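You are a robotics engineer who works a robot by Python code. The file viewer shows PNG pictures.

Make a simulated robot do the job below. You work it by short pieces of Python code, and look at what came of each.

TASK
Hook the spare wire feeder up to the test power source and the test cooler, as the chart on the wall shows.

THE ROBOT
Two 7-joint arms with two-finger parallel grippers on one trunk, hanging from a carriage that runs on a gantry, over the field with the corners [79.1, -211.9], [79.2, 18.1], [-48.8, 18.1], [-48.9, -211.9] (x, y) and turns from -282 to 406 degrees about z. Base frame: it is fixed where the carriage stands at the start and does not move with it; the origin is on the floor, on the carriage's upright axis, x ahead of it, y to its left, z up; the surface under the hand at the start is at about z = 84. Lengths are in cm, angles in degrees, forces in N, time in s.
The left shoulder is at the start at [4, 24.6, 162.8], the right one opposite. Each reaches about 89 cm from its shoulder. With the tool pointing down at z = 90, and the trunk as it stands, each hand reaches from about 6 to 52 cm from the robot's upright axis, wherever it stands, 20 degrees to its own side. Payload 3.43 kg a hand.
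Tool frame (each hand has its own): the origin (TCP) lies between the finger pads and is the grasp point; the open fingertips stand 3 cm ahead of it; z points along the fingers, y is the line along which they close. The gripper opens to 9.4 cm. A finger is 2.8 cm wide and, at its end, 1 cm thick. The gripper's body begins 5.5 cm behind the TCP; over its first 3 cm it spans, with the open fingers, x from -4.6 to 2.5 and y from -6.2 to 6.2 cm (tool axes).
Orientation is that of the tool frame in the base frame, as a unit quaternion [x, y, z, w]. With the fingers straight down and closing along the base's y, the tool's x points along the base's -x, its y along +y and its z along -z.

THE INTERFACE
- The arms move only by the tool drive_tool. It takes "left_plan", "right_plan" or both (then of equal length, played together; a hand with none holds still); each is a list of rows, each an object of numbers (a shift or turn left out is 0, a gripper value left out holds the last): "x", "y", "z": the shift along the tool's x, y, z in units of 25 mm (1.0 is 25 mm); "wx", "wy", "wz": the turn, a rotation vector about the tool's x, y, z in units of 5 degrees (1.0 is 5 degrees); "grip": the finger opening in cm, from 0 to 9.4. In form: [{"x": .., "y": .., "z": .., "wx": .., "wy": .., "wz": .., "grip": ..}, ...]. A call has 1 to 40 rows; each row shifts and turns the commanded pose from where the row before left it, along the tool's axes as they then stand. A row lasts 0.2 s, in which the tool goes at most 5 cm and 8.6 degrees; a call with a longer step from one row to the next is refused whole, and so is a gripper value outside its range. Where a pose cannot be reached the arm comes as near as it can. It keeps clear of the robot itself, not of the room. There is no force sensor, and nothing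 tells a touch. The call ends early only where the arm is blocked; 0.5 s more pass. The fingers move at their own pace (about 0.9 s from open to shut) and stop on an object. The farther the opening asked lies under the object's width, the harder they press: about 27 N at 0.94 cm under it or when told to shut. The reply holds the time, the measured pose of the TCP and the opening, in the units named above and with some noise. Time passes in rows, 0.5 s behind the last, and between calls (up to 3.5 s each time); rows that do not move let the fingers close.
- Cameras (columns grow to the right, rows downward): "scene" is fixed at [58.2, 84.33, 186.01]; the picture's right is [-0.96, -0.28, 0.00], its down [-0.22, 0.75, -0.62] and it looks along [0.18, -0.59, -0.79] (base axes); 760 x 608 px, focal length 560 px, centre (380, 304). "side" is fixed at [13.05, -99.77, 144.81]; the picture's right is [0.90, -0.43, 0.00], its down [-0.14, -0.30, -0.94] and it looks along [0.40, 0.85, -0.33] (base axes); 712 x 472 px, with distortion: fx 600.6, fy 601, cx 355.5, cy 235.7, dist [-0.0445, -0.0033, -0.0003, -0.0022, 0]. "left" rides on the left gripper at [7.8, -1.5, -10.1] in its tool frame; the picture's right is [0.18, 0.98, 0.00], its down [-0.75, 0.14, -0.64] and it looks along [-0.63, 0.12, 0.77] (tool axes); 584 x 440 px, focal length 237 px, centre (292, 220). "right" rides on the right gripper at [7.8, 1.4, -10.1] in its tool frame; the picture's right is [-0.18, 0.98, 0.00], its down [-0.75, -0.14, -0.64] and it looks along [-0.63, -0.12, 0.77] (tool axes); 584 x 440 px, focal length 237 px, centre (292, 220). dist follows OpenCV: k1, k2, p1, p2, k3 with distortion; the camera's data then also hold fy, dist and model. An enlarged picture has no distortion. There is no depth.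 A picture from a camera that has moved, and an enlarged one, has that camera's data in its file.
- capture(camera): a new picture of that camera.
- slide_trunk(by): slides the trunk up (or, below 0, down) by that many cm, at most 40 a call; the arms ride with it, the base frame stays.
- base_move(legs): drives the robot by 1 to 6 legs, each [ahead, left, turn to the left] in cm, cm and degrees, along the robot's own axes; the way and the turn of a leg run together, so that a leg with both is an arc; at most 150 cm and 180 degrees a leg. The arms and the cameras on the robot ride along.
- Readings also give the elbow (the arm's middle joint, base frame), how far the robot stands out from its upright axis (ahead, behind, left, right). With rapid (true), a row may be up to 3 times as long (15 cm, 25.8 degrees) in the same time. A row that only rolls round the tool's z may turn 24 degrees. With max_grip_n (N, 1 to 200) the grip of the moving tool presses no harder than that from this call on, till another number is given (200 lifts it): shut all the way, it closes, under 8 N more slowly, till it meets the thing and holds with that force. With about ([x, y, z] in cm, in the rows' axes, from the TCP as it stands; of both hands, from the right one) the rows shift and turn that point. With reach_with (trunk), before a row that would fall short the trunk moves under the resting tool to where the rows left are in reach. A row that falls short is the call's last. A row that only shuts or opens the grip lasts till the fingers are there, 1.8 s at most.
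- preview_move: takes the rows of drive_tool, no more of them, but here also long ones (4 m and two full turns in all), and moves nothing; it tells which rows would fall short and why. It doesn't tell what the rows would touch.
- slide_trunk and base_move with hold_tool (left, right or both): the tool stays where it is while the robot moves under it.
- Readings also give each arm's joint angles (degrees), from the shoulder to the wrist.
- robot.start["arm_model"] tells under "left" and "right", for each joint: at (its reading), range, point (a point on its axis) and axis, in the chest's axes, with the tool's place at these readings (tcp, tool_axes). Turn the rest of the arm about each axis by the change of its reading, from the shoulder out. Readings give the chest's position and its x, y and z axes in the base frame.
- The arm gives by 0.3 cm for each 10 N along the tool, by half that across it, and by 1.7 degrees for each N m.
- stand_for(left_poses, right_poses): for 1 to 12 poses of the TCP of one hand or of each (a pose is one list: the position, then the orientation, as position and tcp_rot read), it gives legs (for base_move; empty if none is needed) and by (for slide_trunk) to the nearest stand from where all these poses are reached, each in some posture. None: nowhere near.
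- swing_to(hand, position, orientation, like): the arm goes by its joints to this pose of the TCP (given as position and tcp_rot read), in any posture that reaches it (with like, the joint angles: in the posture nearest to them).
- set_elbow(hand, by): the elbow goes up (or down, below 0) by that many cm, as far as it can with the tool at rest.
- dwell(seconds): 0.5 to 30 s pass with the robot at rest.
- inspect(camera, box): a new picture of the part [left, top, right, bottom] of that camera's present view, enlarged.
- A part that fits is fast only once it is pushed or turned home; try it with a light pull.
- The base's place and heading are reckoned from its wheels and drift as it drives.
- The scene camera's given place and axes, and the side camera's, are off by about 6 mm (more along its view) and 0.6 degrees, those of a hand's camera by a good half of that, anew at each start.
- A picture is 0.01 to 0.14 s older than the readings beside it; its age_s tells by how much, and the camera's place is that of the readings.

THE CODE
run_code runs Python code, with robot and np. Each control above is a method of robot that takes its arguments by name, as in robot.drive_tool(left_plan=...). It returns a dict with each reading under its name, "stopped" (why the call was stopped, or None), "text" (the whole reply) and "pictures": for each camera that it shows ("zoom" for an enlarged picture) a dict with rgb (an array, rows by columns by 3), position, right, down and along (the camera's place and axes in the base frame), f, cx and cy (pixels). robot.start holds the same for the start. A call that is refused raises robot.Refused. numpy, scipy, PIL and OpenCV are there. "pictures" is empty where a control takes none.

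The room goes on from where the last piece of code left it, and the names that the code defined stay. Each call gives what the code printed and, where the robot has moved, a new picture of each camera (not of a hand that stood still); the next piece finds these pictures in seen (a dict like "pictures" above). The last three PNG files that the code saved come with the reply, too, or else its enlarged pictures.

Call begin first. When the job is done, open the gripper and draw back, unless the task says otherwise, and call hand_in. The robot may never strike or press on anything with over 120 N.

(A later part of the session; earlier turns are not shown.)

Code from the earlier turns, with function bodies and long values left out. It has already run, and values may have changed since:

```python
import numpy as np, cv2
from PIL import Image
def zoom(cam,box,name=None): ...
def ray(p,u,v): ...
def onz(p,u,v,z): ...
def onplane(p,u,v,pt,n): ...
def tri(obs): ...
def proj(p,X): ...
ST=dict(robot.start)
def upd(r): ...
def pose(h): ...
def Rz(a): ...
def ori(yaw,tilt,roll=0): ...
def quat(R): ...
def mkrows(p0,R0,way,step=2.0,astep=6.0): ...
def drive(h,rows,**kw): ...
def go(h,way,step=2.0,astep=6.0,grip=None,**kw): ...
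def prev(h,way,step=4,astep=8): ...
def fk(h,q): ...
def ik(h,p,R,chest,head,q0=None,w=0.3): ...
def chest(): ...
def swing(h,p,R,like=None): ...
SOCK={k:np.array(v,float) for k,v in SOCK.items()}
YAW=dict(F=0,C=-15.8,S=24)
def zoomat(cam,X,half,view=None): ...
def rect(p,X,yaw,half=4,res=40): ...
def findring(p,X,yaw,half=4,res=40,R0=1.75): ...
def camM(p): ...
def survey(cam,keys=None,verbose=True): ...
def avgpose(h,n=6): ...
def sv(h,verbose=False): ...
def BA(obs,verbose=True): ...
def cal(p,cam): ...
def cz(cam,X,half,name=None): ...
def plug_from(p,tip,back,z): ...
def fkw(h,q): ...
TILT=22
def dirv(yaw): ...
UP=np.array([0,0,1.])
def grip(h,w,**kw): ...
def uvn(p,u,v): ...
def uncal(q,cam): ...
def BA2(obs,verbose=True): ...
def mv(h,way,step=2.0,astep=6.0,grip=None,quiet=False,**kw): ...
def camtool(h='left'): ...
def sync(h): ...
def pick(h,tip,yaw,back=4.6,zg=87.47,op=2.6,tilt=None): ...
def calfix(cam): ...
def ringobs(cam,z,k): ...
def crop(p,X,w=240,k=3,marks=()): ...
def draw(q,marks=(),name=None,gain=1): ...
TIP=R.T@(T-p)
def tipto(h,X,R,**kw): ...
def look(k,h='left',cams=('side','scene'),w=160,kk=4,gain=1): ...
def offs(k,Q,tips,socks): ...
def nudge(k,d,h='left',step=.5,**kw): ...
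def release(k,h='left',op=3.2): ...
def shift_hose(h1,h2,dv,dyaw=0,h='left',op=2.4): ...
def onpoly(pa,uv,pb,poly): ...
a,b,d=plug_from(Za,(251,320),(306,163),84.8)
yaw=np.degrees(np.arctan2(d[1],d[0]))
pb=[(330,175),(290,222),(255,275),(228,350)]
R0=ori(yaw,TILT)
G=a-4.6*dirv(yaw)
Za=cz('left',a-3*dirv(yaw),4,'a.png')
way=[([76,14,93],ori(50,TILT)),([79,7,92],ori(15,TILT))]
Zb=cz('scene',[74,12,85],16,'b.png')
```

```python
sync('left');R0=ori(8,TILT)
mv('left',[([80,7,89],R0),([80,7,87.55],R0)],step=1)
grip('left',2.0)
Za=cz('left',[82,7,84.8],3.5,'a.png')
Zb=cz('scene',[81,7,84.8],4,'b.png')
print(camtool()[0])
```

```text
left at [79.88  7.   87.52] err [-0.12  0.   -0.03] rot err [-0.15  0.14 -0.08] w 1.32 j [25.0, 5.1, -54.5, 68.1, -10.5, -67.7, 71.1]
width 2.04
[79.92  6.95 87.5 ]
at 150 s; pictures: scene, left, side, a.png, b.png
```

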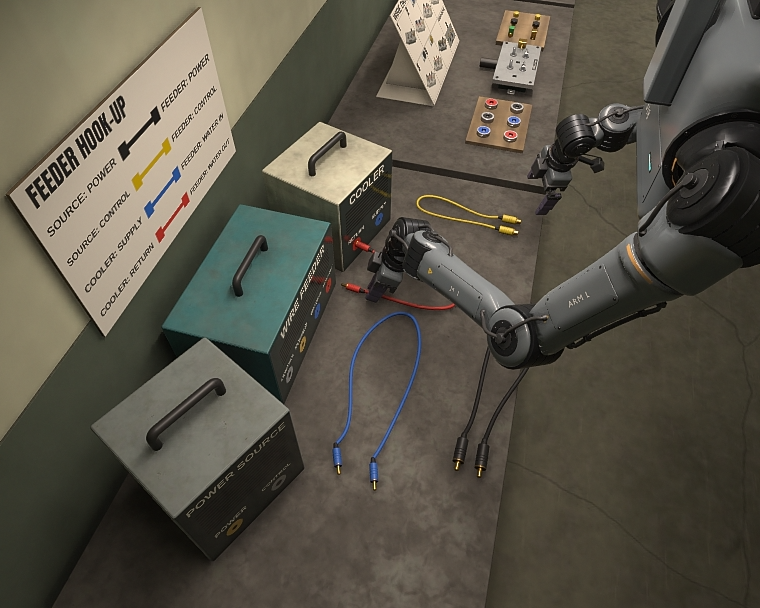

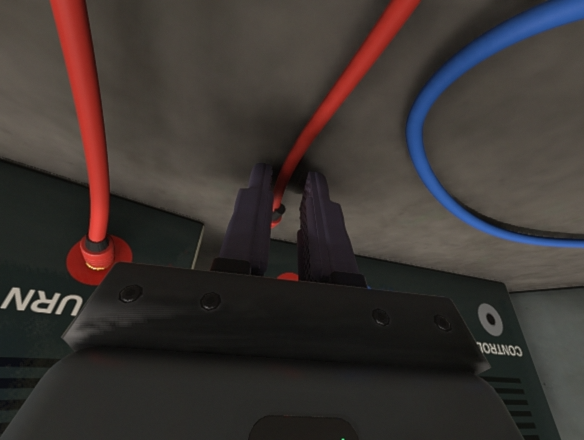

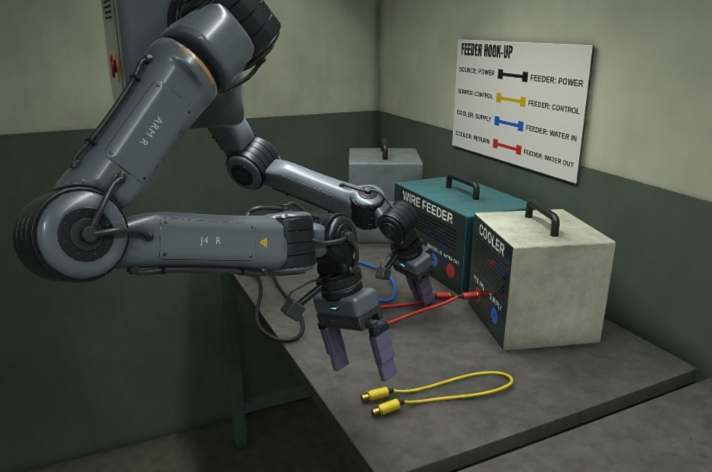

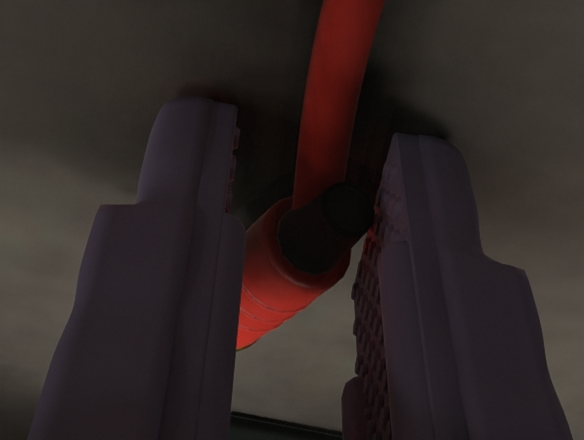

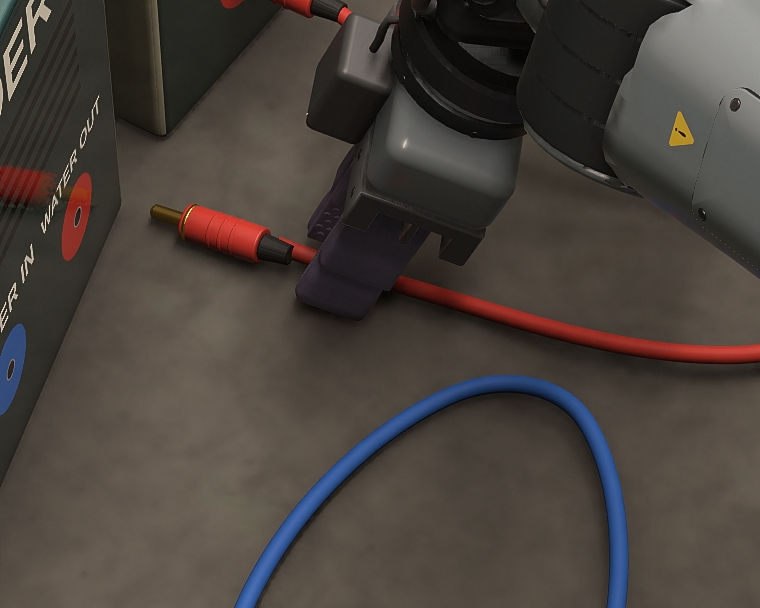

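```python
grip('left',3.0)
mv('left',[([80,7,91],R0),([81,7.5,93],ori(-5,TILT))],step=1)
Za=cz('left',[86,6.5,84.8],4,'a.png')
Zb=cz('scene',[85,6.5,84.8],4,'b.png')
Zc=cz('side',[85,6.5,84.8],4,'c.png')
```

```text
width 3.05
left at [80.77  7.8  93.01] err [-0.23  0.3   0.01] rot err [ 0.11  0.07 -0.35] w 3.05 j [23.5, 7.5, -45.5, 78.3, -24.6, -71.0, 64.0]
at 152 s; pictures: scene, left, side, a.png, b.png, c.png
```

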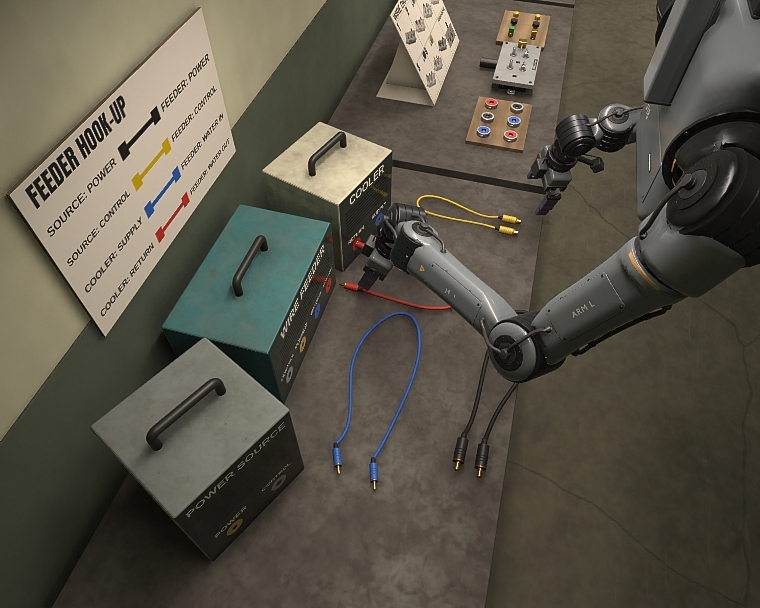

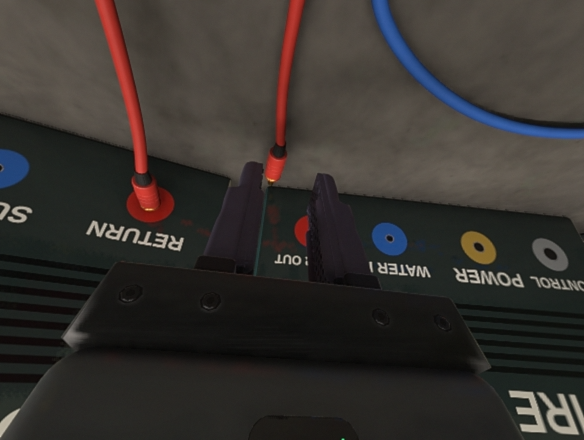

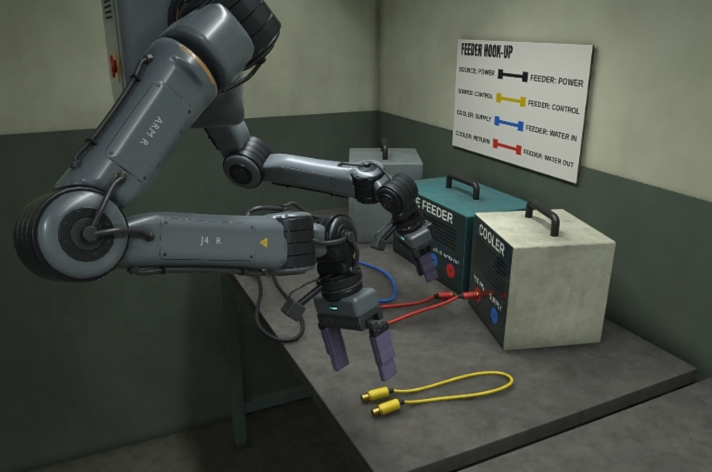

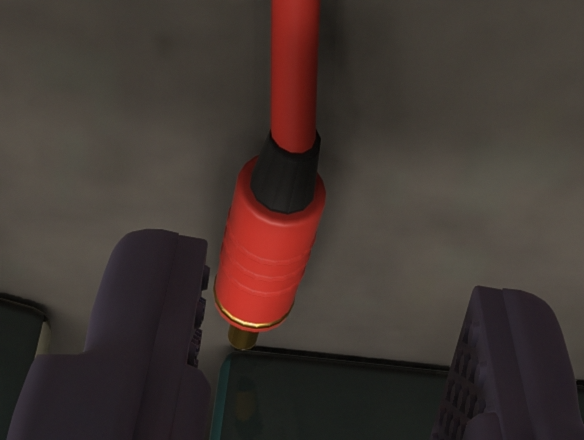

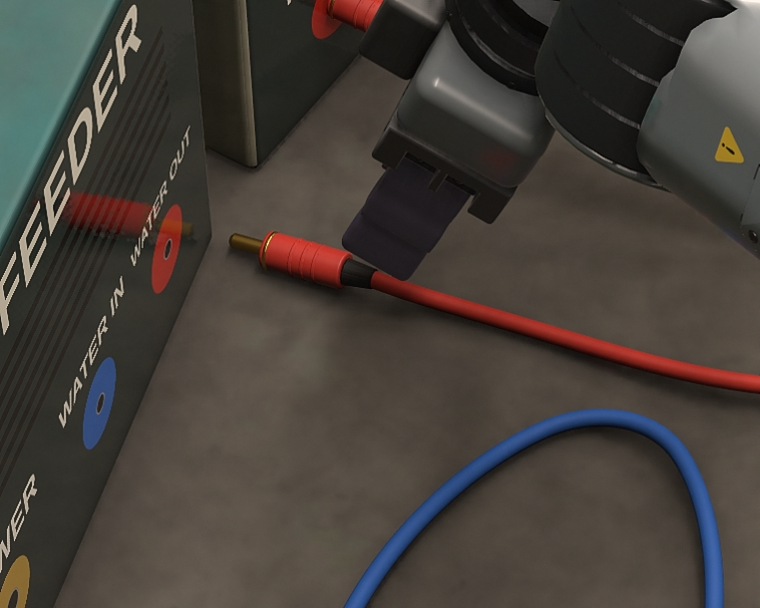

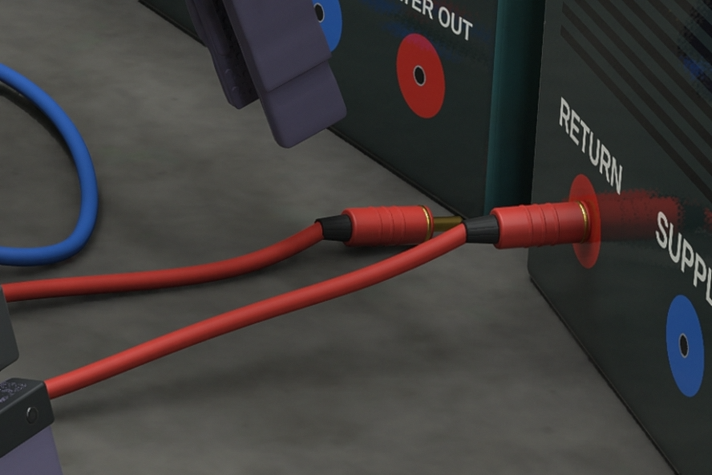

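```python
a,e=tri([(Za,241,341),(Zb,231,241)]);b,e2=tri([(Za,295,143),(Zb,374,279)]);print(a,e,b,e2)
d=a-b;yaw=np.degrees(np.arctan2(d[1],d[0]));print(yaw)
G,R0=pick('left',a,yaw,back=4.6,zg=87.47,op=2.6)
mv('left',[(G+[-1,0,2],R0),([82,10.6,92],ori(0,TILT))],step=1)
def inhand(h='left',cams=('side','scene'),w=240,kk=3,gain=1):
    p,R=camtool(h);C=p+R@(TIP*0.6+np.array([-.3,0,1.1]));Q=[]
    for cam,nm in zip(cams,('a.png','b.png','c.png')):
        q=crop(cz(cam,C,3),C,w,kk) if cam in('side','scene') else cz(cam,C,3.5);draw(q,[],nm,gain);Q.append(q);print(cam,'pred tip',proj(q,p+R@TIP))
    return Q
Q=inhand()
```

```text
[89.42  6.01 84.54] [0.09 0.09] [83.27  6.86 85.22] [0.05 0.05]
-7.84234483100656
left at [84.85  6.63 87.46] err [-0.01 -0.01 -0.01] rot err [-0.41 -0.05 -0.3 ] w 2.65 j [30.6, 2.4, -49.9, 57.2, -19.6, -56.9, 58.6]
  cam [84.82  6.62 87.43] aim [84.86  6.64 87.47]
width 1.36
left at [81.88 10.51 91.81] err [-0.12 -0.09 -0.19] rot err [-0.2  -0.15 -0.16] w 1.36 j [22.8, 8.9, -43.8, 77.0, -21.3, -69.8, 63.9]
side pred tip [439.18 276.7 ]
scene pred tip [268.57 263.13]
at 157 s; pictures: scene, left, side, a.png, b.png
```

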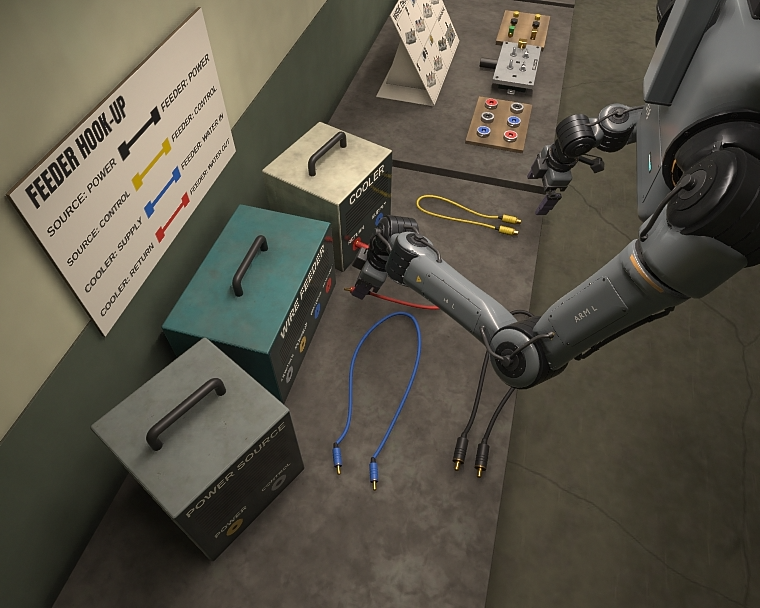

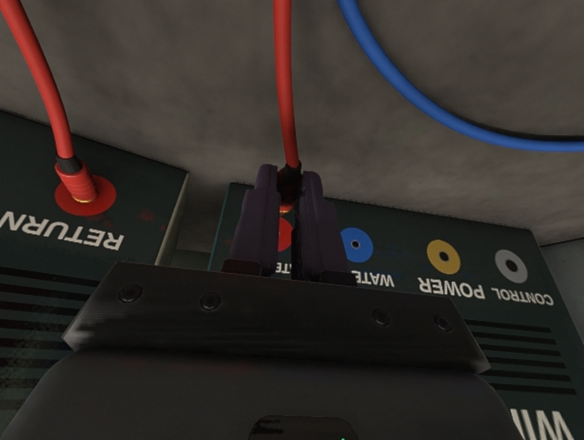

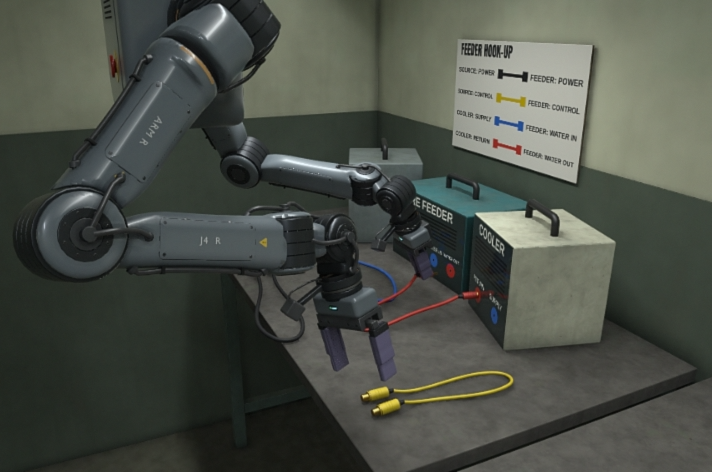

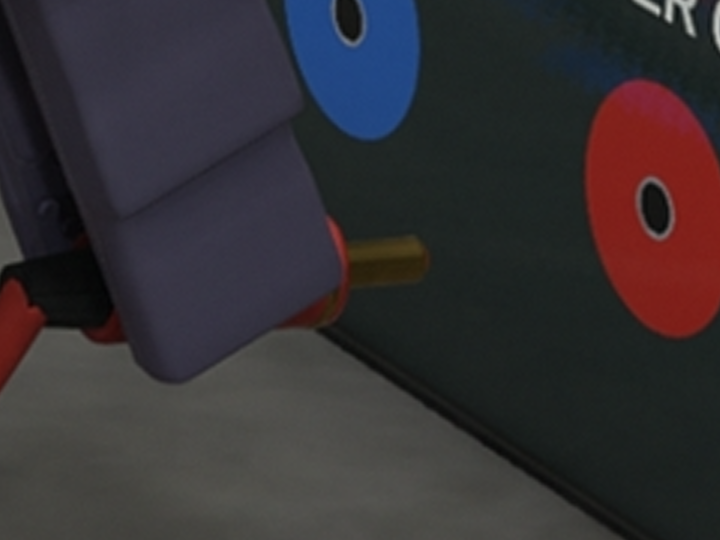

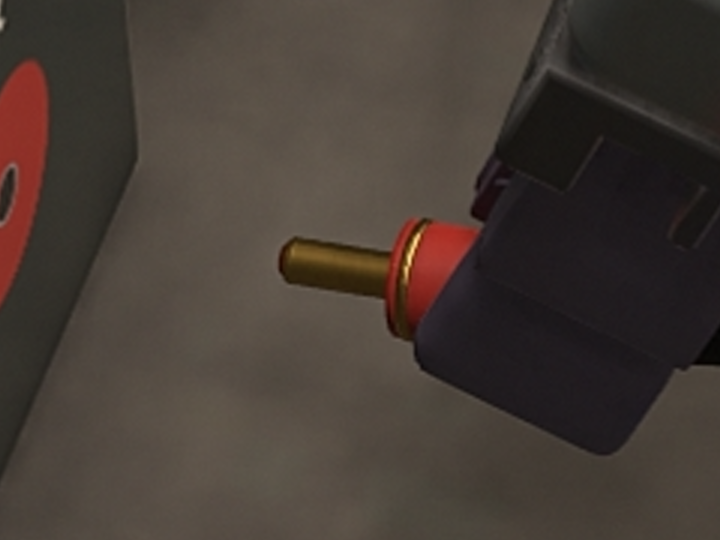

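```python
def measure(Q,tips,tail,yaw,h='left',qi=0):
    global TIP,PITCH
    p,R=camtool(h);T,e=tri([(q,*u) for q,u in zip(Q,tips)]);TIP=R.T@(T-p)
    t2=onplane(Q[qi],*tips[qi],T,R[:,1]);B=onplane(Q[qi],*tail,T,R[:,1]);d=R.T@(t2-B)
    PITCH=np.degrees(np.arctan2(d[2],-d[0]))   # tool tilt that makes the plug level
    print('TIP',TIP,e,'rel',Rz(-yaw)@(T-p),'len',np.linalg.norm(d),'level at tilt',PITCH)
measure(Q,[(425,257),(284,260)],(22,296),0)
k='Fout';sync('left');Rk=ori(YAW[k[0]],PITCH)
tipto('left',SOCK[k]-0.5*dirv(YAW[k[0]]),Rk,step=1)
Q=look(k,cams=('side','scene','left'))
```

```text
TIP [-3.18  0.03  4.27] [0.03 0.03] rel [ 4.56  0.01 -2.75] len 6.113157009002656 level at tilt 27.20292281767505
left at [84.8  10.65 91.47] err [-0.05  0.08  0.04] rot err [0.08 0.13 0.14] w 1.36 j [27.7, 10.3, -50.6, 72.5, -16.2, -64.0, 65.3]
tip rel socket [-0.46  0.09  0.11]
side pred tip [361.21 218.06] pred sock [404.38 223.71]
scene pred tip [261.49 227.47] pred sock [218.87 217.06]
left pred tip [269.99 276.08] pred sock [259.56 281.74]
at 158 s; pictures: scene, left, side, a.png, b.png, c.png
```

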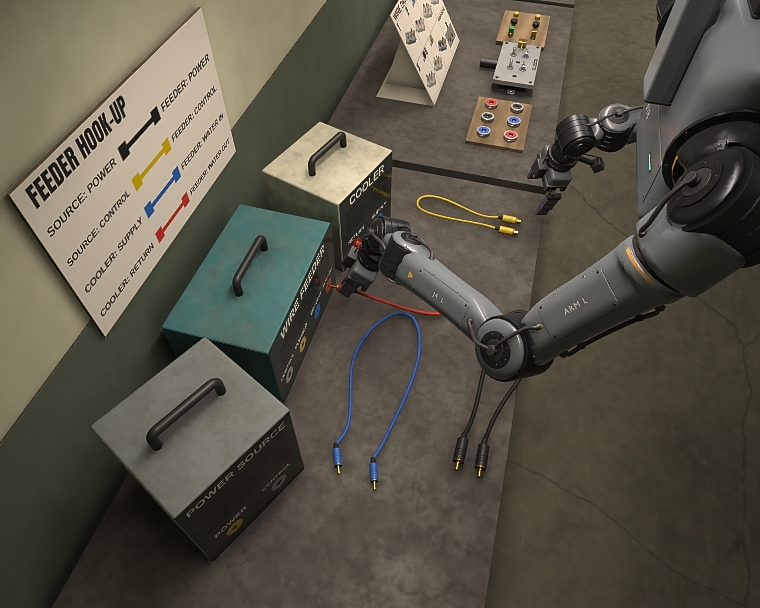

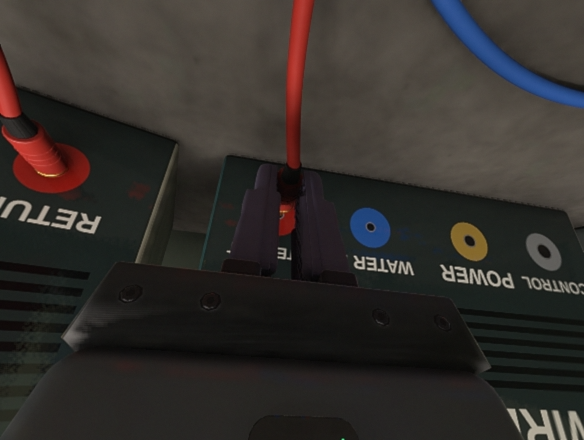

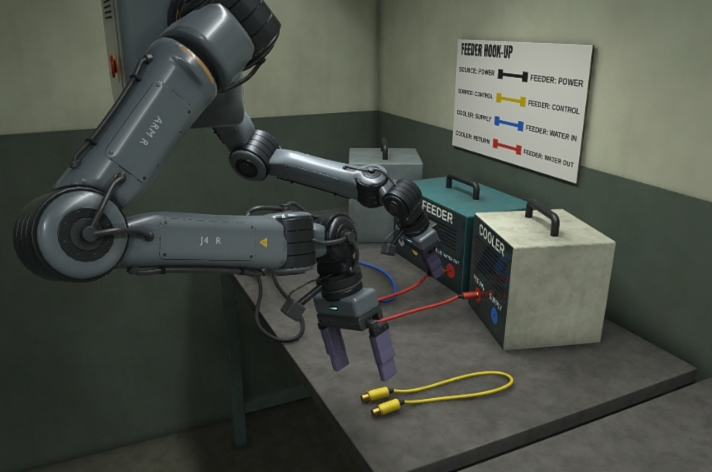

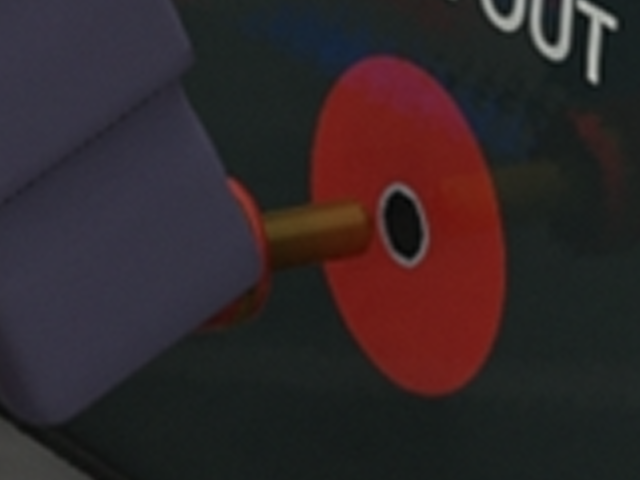

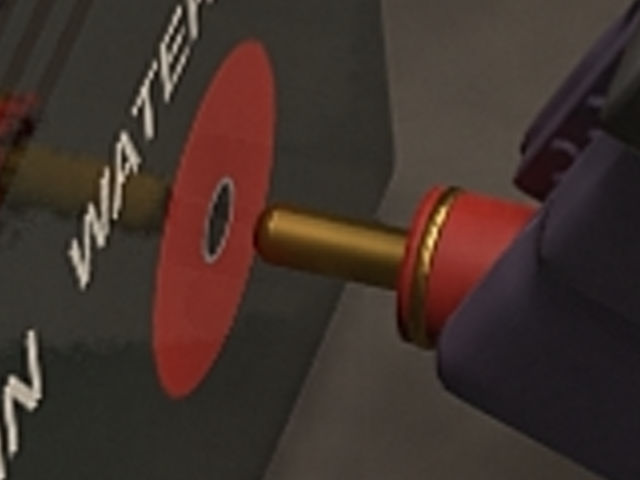

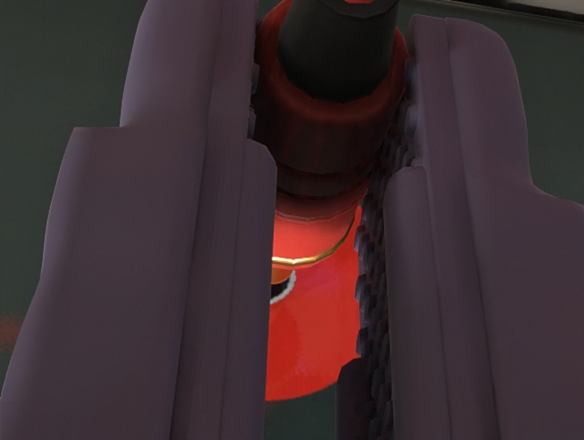

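```python
o=offs(k,Q,[(366,227),(261,233)],[(404,225),(218,220)])
nudge(k,[0.15,-o[1],-o[2]])
nudge(k,[-o[0]-0.15+0.6,0,0],step=.25)
Q=look(k,cams=('side','scene'))
```

```text
tip-socket (along,left,up) [-0.43  0.05  0.03] [0.02 0.02] [0. 0.] sock vs model [ 0.01  0.01 -0.02]
tip rel model [-0.37  0.12  0.1 ] cmd [-0.35 -0.05 -0.03] rot [0.06 0.14 0.  ] w 1.36
tip rel model [0.37 0.01 0.13] cmd [ 0.53 -0.05 -0.03] rot [0.1  0.38 0.  ] w 1.36
tip rel socket [0.37 0.01 0.13]
side pred tip [435.67 205.03] pred sock [404.38 223.71]
scene pred tip [179.7  200.79] pred sock [218.87 217.06]
at 160 s; pictures: scene, left, side, a.png, b.png
```

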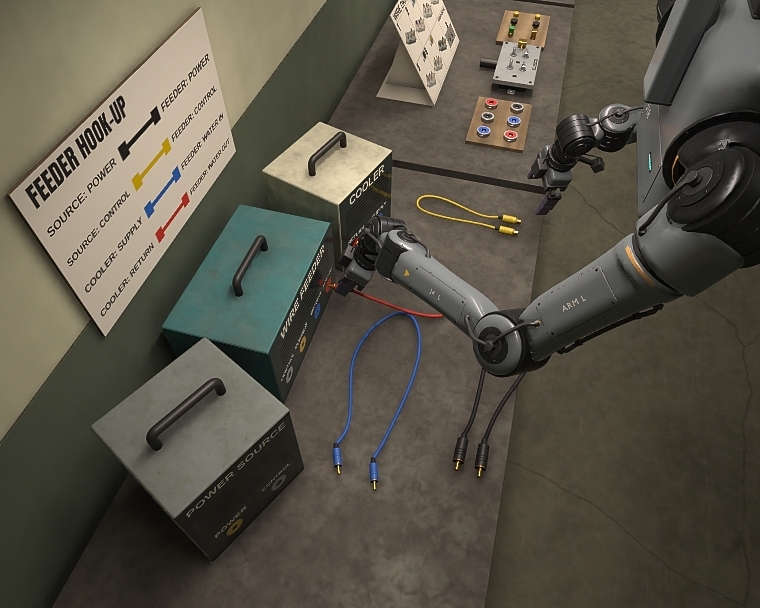

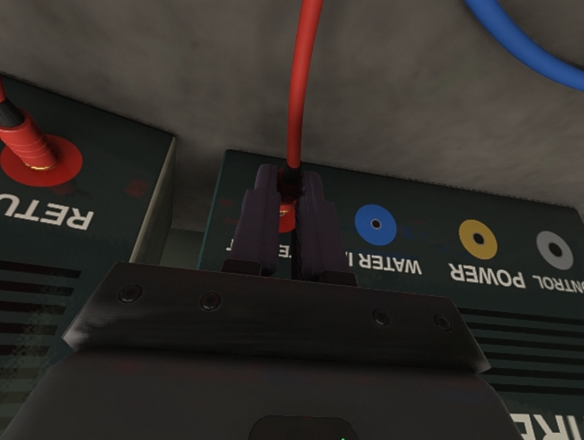

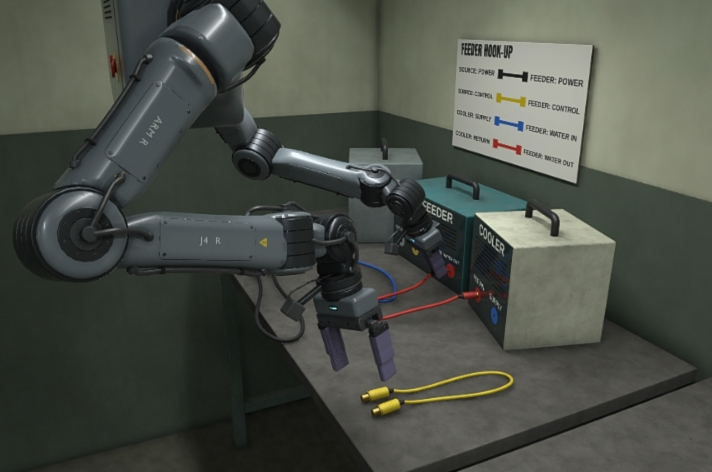

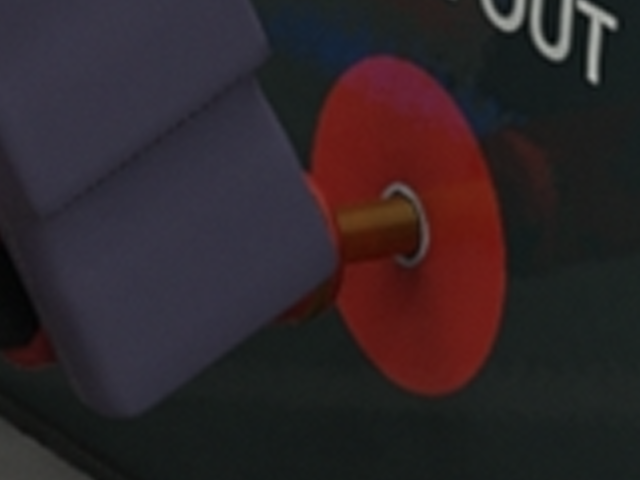

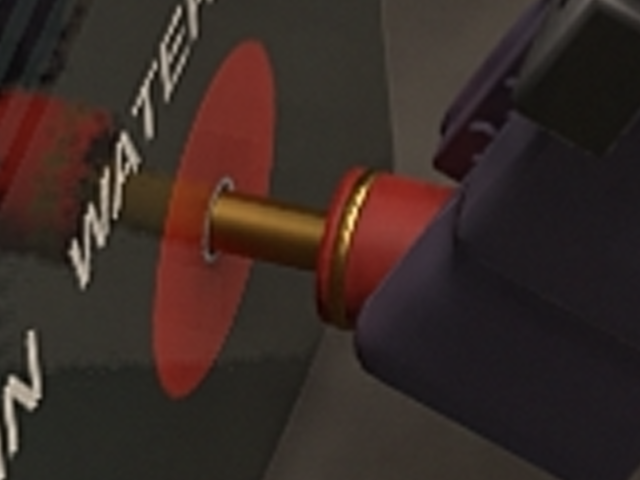

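```python
nudge(k,[1.0,0,0],step=.25)
nudge(k,[0.4,0,0],step=.15)
nudge(k,[0.3,0,0],step=.15)
Q=look(k,cams=('side','scene'))
```

```text
tip rel model [1.03 0.15 0.07] cmd [ 1.53 -0.05 -0.03] rot [0.32 0.56 0.22] w 1.36
tip rel model [1.19 0.15 0.04] cmd [ 1.93 -0.05 -0.03] rot [0.46 0.74 0.14] w 1.36
tip rel model [ 1.62 -0.05 -0.09] cmd [ 2.23 -0.05 -0.03] rot [0.43 0.8  0.1 ] w 1.36
tip rel socket [ 1.62 -0.05 -0.09]
side pred tip [542.68 207.61] pred sock [404.38 223.71]
scene pred tip [ 58.01 181.89] pred sock [218.87 217.06]
at 162 s; pictures: scene, left, side, a.png, b.png
```

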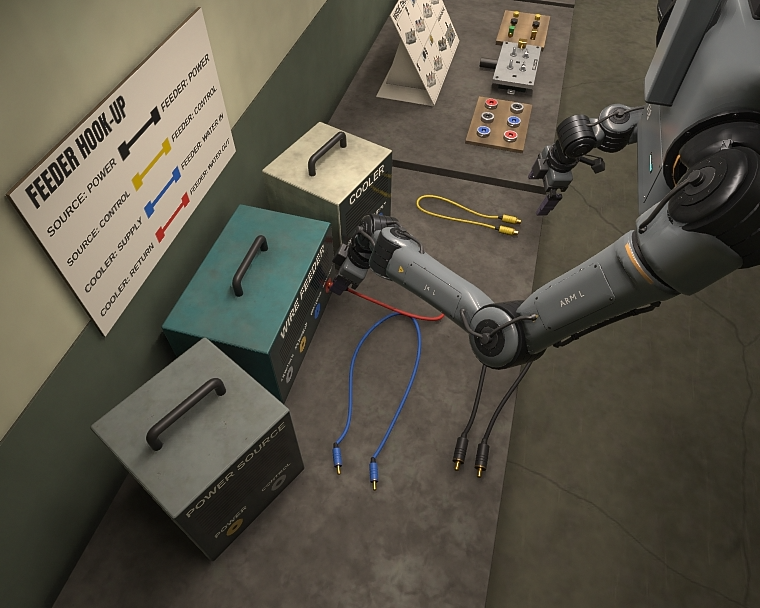

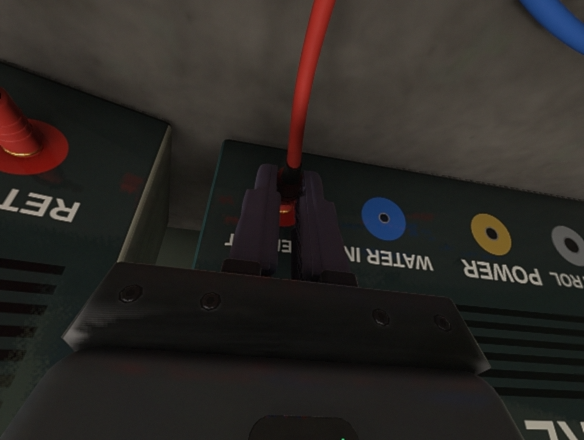

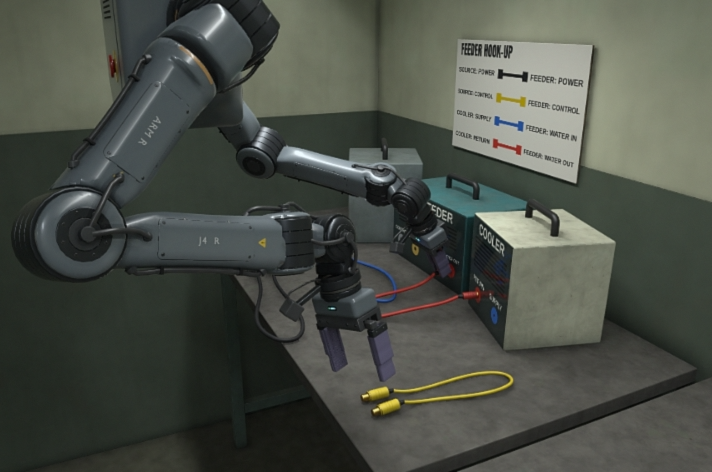

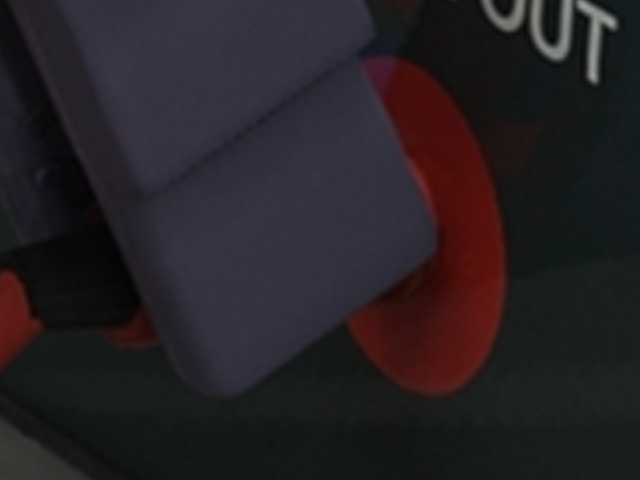

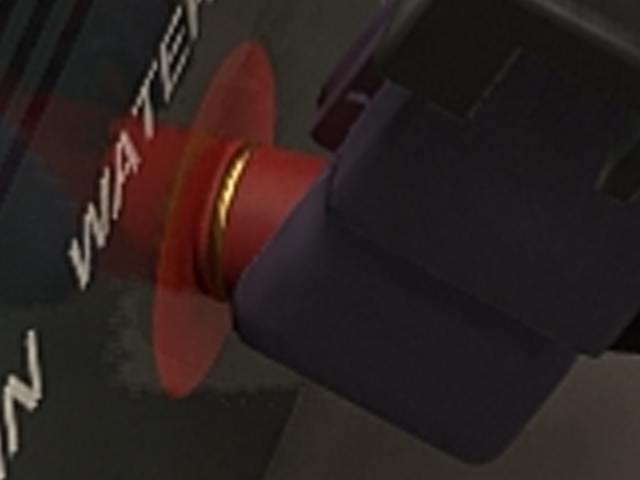

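```python
def pulltest(k,cam='scene',h='left',d0=0.1,d1=-0.75,d2=-0.28):
    C=SOCK[k]-dirv(YAW[k[0]]);ims=[]
    for d in (d0,d1,d2):
        nudge(k,[d,0,0],step=.2,h=h);q=crop(cz(cam,C,3),C,160,4) if cam in('side','scene') else cz(cam,C,2.5);ims.append(q['rgb'][110:370])
    nudge(k,[-d2,0,0],step=.2,h=h)
    Image.fromarray(np.vstack(ims)).save('a.png')
pulltest(k)
release(k)
Q1=crop(cz('scene',SOCK[k]-dirv(YAW[k[0]]),3),SOCK[k]-2*dirv(YAW[k[0]]),240,3)
v=cal(robot.capture(camera='scene')['pictures']['scene'],'scene')
a,b,d=plug_from(v,(339,472),(336,448),84.8)
yaw=np.degrees(np.arctan2(d[1],d[0]))
G=a-4.6*dirv(yaw);G[2]=92.5
way=[([73,25,100],ori(50,TILT)),(G,ori(yaw,TILT))];print(prev('left',way))
Zb=cz('scene',[75,10,85],14,'b.png')
```

```text
tip rel model [ 1.63 -0.05 -0.08] cmd [ 2.33 -0.05 -0.03] rot [0.43 0.77 0.09] w 1.36
tip rel model [ 1.64 -0.    0.  ] cmd [ 1.58 -0.05 -0.03] rot [0.16 0.31 0.16] w 1.36
tip rel model [1.45 0.08 0.1 ] cmd [ 1.3  -0.05 -0.03] rot [0.17 0.14 0.23] w 1.36
tip rel model [1.45 0.08 0.1 ] cmd [ 1.58 -0.05 -0.03] rot [0.15 0.2  0.18] w 1.36
width 3.19
left at [81.87 10.51 98.66] err [-0.07 -0.01  0.26] rot err [0.08 0.24 0.14] w 3.19 j [21.8, 11.2, -42.6, 89.7, -22.0, -77.4, 64.8]
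tip [75.02 49.51 84.8 ] back [77.06 45.18 84.8 ] len 4.781841218473366 yaw 115.26487681552302
every row is in reach
at 167 s; pictures: scene, left, side, a.png, b.png
```

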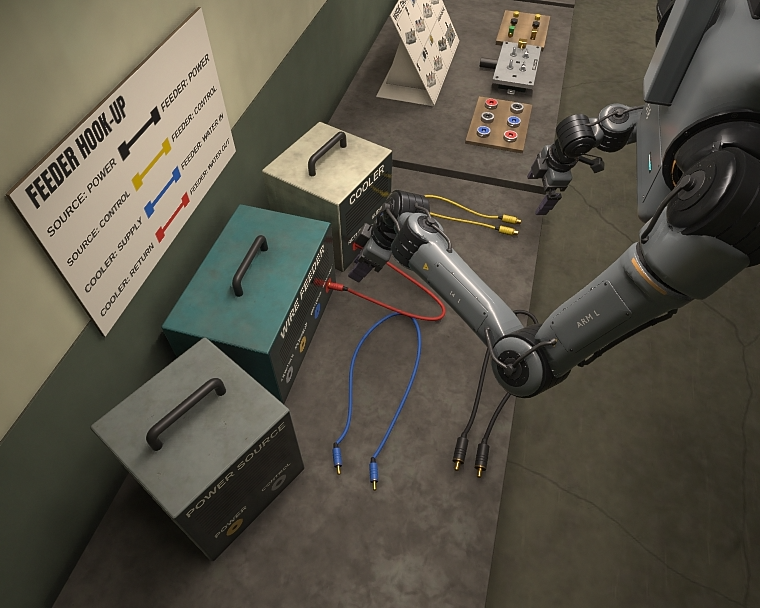

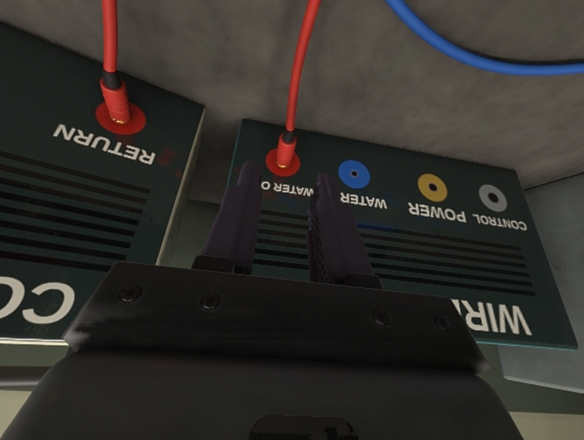

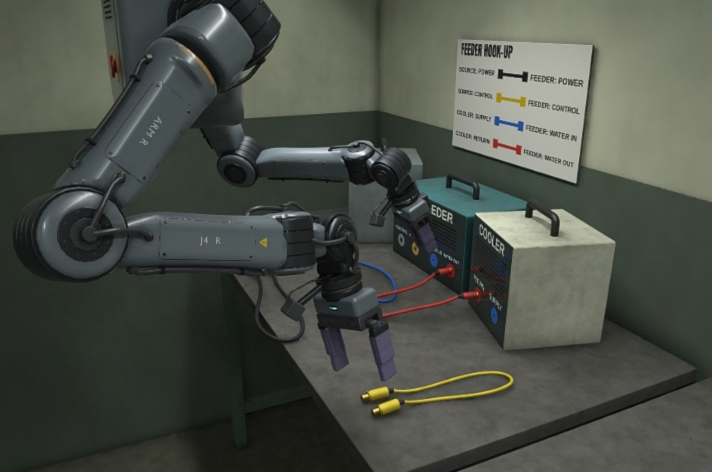

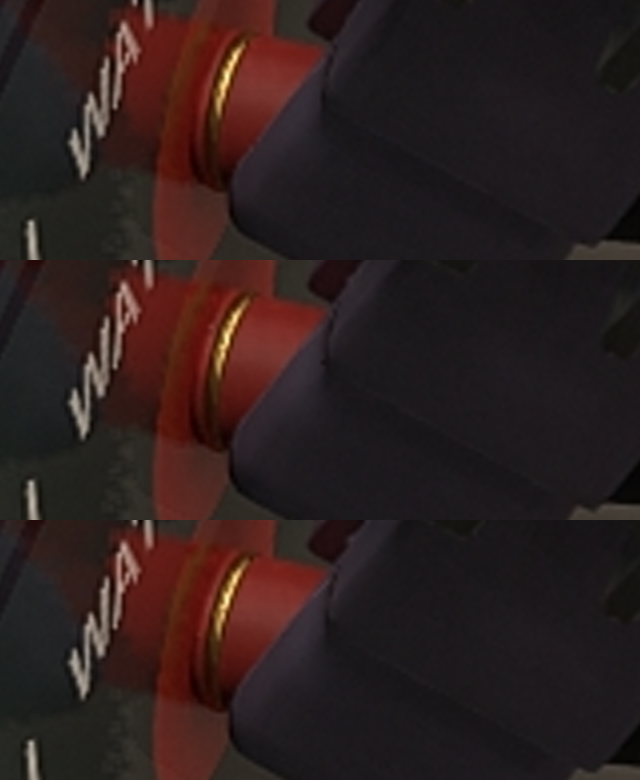

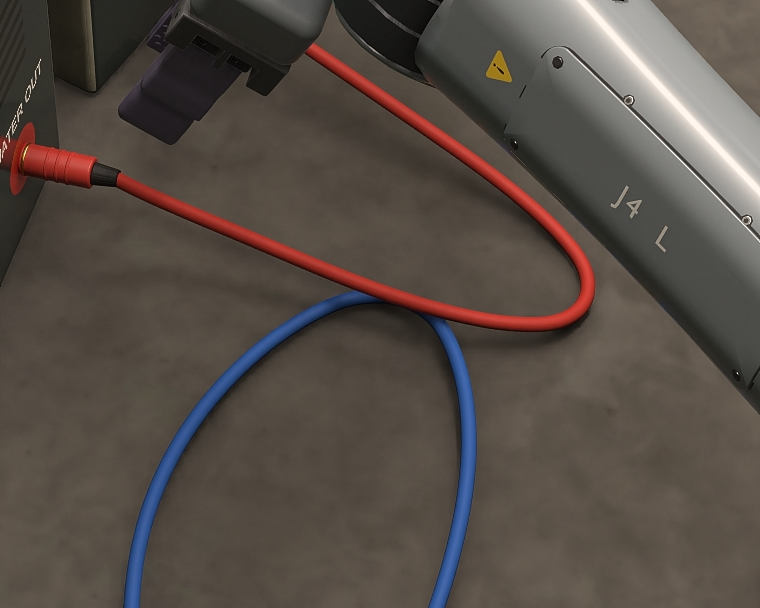

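```python
mv('left',way,grip=2.6)
Za=cz('left',a-3*dirv(yaw),5,'a.png')
print('source corner',onz(v,303,467,84),onz(v,212,561,84))
P_=[(336,446),(345,432),(350,410),(350,380),(354,355),(368,332),(388,317),(404,313),(415,322),(419,345),(416,380),(404,410),(388,438),(375,458)]
W=np.array([onz(v,*u,84.5) for u in P_]);print('blue length',np.linalg.norm(np.diff(W,axis=0),axis=1).sum())
Tc=SOCK['Csup']+1.5*dirv(YAW['C'])+0.7*dirv(YAW['C'])-ori(YAW['C'],22)@TIP
way2=[([73,50,92],ori(110,TILT)),([70,42,110],ori(70,TILT)),([70,15,112],ori(10,TILT)),([73,-8,103],ori(YAW['C'],TILT)),(Tc,ori(YAW['C'],TILT))]
print(prev('left',way2,step=5,astep=8.5))
```

```text
left at [77.13 45.27 92.48] err [ 0.15 -0.08 -0.02] rot err [ 0.15 -0.01  0.19] w 2.58 j [15.3, 18.3, -14.2, 75.3, 15.8, -99.2, 106.6]
source corner [82.01 50.18 84.  ] [91.13 70.03 84.  ]
blue length 75.33138058427411
left hand would fall short: row 24 (row 24: the arm would meet the robot's body; short by 1.0 cm and 0.0 degrees; the last pose is in reach with the trunk moved by -10.0 cm; with reach_with the robot looks for a place from which the rows are in reach)
at 172 s; pictures: scene, left, side, a.png
```

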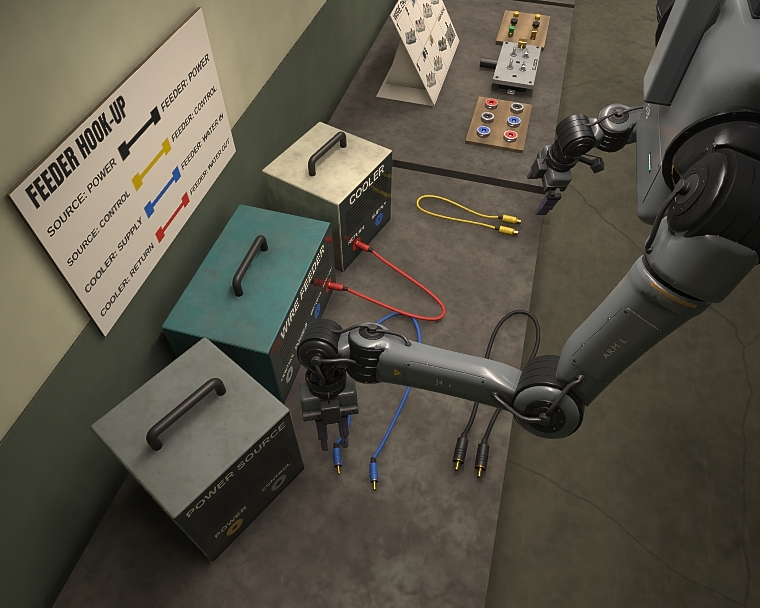

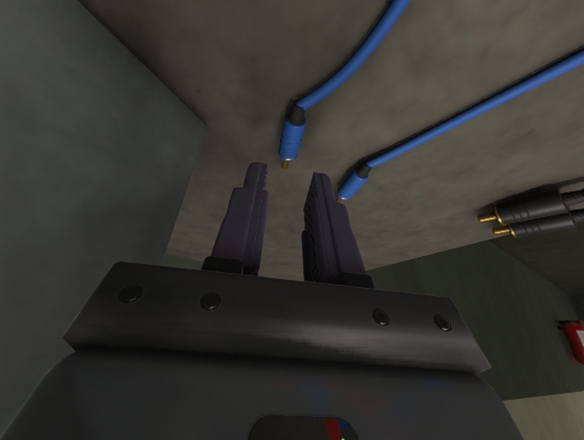

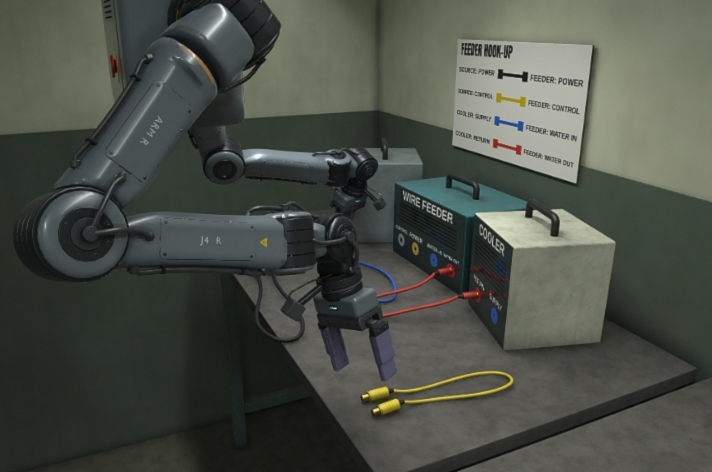

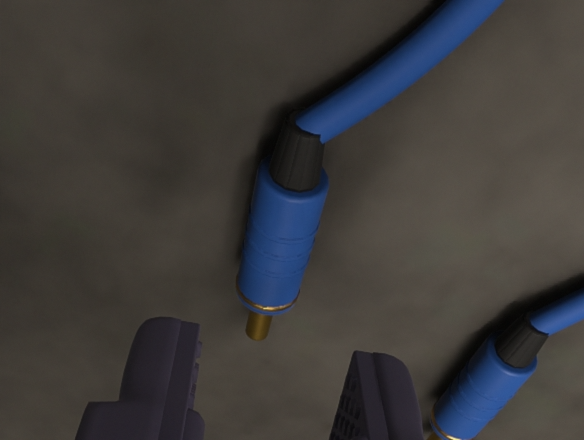

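```python
a,b,d=plug_from(Za,(257,332),(296,178),84.8);yaw=np.degrees(np.arctan2(d[1],d[0]))
G,R0=pick('left',a,yaw,back=4.6,zg=87.47,op=2.6)
mv('left',[(G+[-0.5,1,3],R0),([72,53,94],ori(105,TILT))],step=1.5)
mv('left',[([72,48,108],ori(70,TILT))],step=1.5)
```

```text
tip [74.8  49.87 84.8 ] back [76.82 45.46 84.8 ] len 4.849512713306479 yaw 114.59460445147792
left at [76.71 45.69 87.6 ] err [-0.01  0.    0.13] rot err [ 0.3  -0.11 -0.17] w 2.58 j [15.7, 16.1, -14.2, 66.6, 15.8, -90.6, 106.3]
  cam [76.57 45.82 87.56] aim [76.72 45.69 87.47]
width 1.38
left at [72.03 52.61 94.04] err [ 0.03 -0.39  0.04] rot err [ 0.41 -0.12  0.38] w 1.38 j [3.5, 22.8, -2.8, 87.7, 12.5, -96.5, 92.9]
left at [ 71.84  47.69 108.22] err [-0.16 -0.31  0.22] rot err [0.48 0.21 0.14] w 1.38 j [-0.6, 19.3, 5.6, 116.0, -3.5, -108.0, 68.8]
at 180 s; pictures: scene, left, side
```

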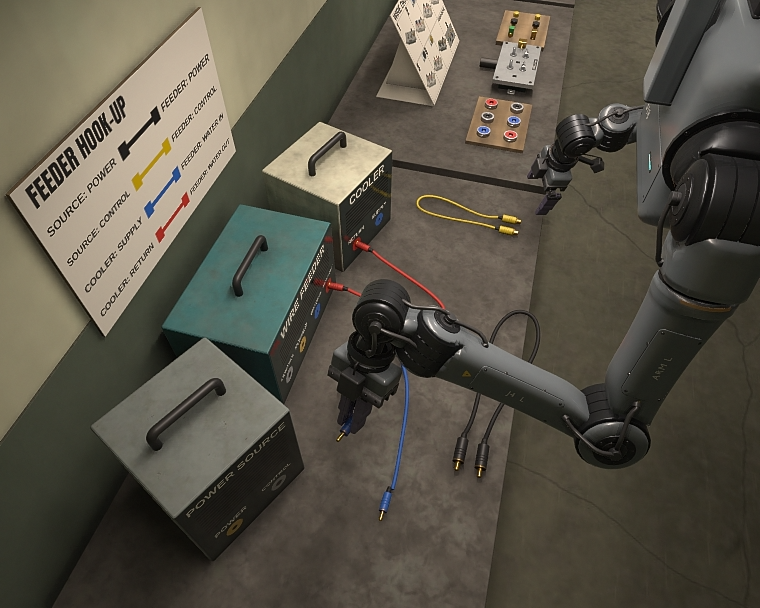

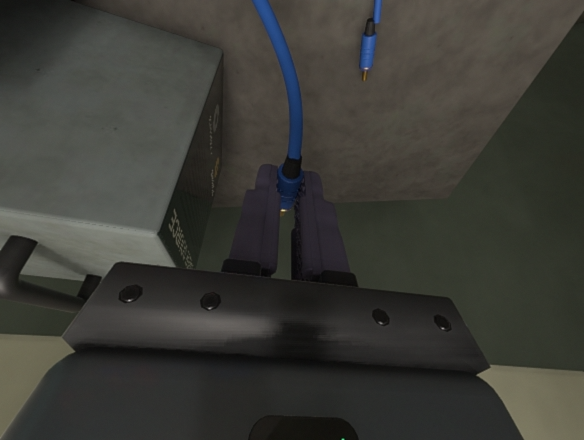

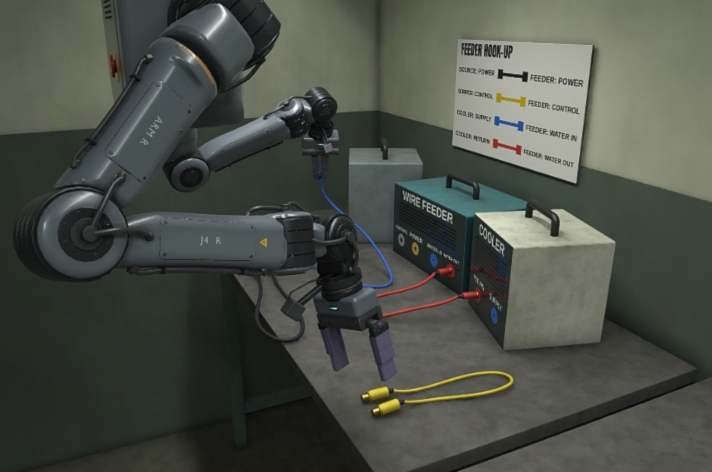

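```python
way=[([74,42,116],ori(30,TILT+5)),([74,22,118],ori(0,TILT+5))]
print(prev('left',way));mv('left',way)
```

```text
every row is in reach
left at [ 74.16  21.74 117.83] err [ 0.16 -0.26 -0.17] rot err [ 0.42 -0.18  0.22] w 1.38 j [5.5, -2.1, -11.5, 130.1, -18.8, -110.2, 27.3]
at 184 s; pictures: scene, left, side
```

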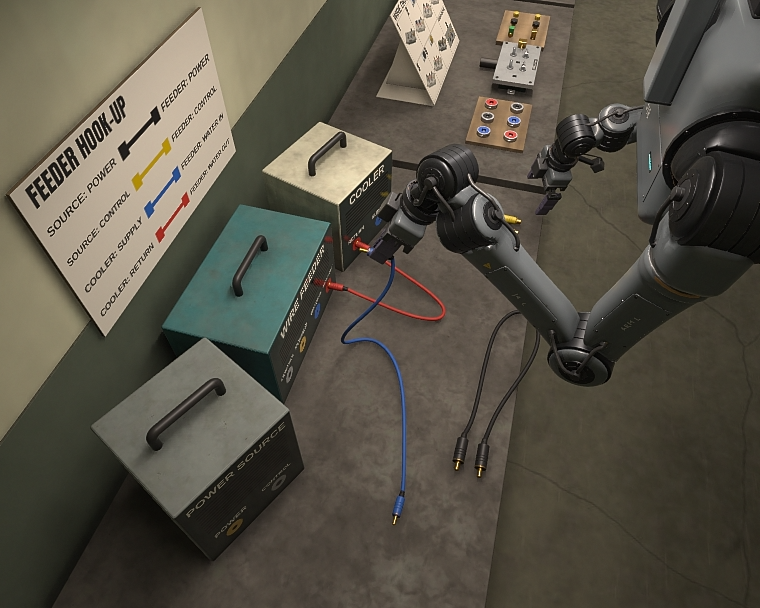

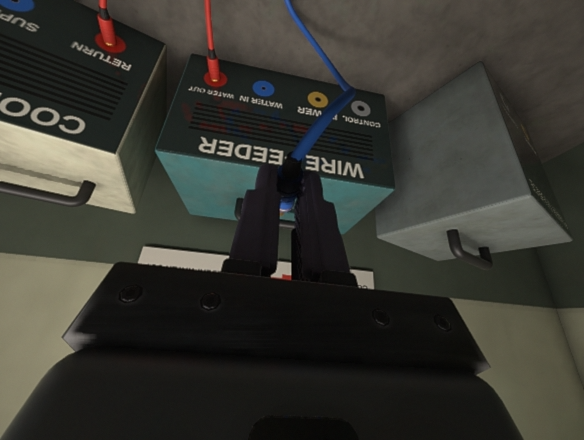

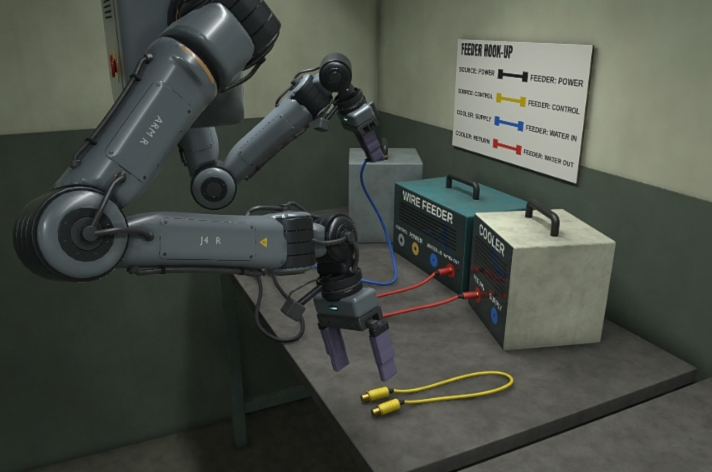

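```python
r=upd(robot.base_move(legs=[[-0.5,-12,0]]));print(ST['robot x, y, heading'],ST['left_position'],ST['right_position'])
sync('left');k='Csup';n=dirv(YAW['C'])
Rk=ori(YAW['C'],TILT)
way=[([72,-8,106],Rk),(SOCK[k]-4*n-Rk@TIP,Rk)]
print(prev('left',way+[(SOCK[k]+2.4*n-Rk@TIP,Rk)]))
mv('left',way)
Q=inhand()
```

```text
[28.59, -5.81, 0.4] [73.61, 9.59, 117.81] [47.76, -38.92, 96.55]
every row is in reach
left at [ 76.83 -10.68  91.96] err [-0.06 -0.07  0.19] rot err [-0.18 -0.12  0.13] w 1.38 j [20.3, 2.9, -49.6, 77.9, -15.4, -69.4, 48.7]
side pred tip [455.08 278.28]
scene pred tip [288.33 248.95]
at 190 s; pictures: scene, right, left, side, a.png, b.png
```

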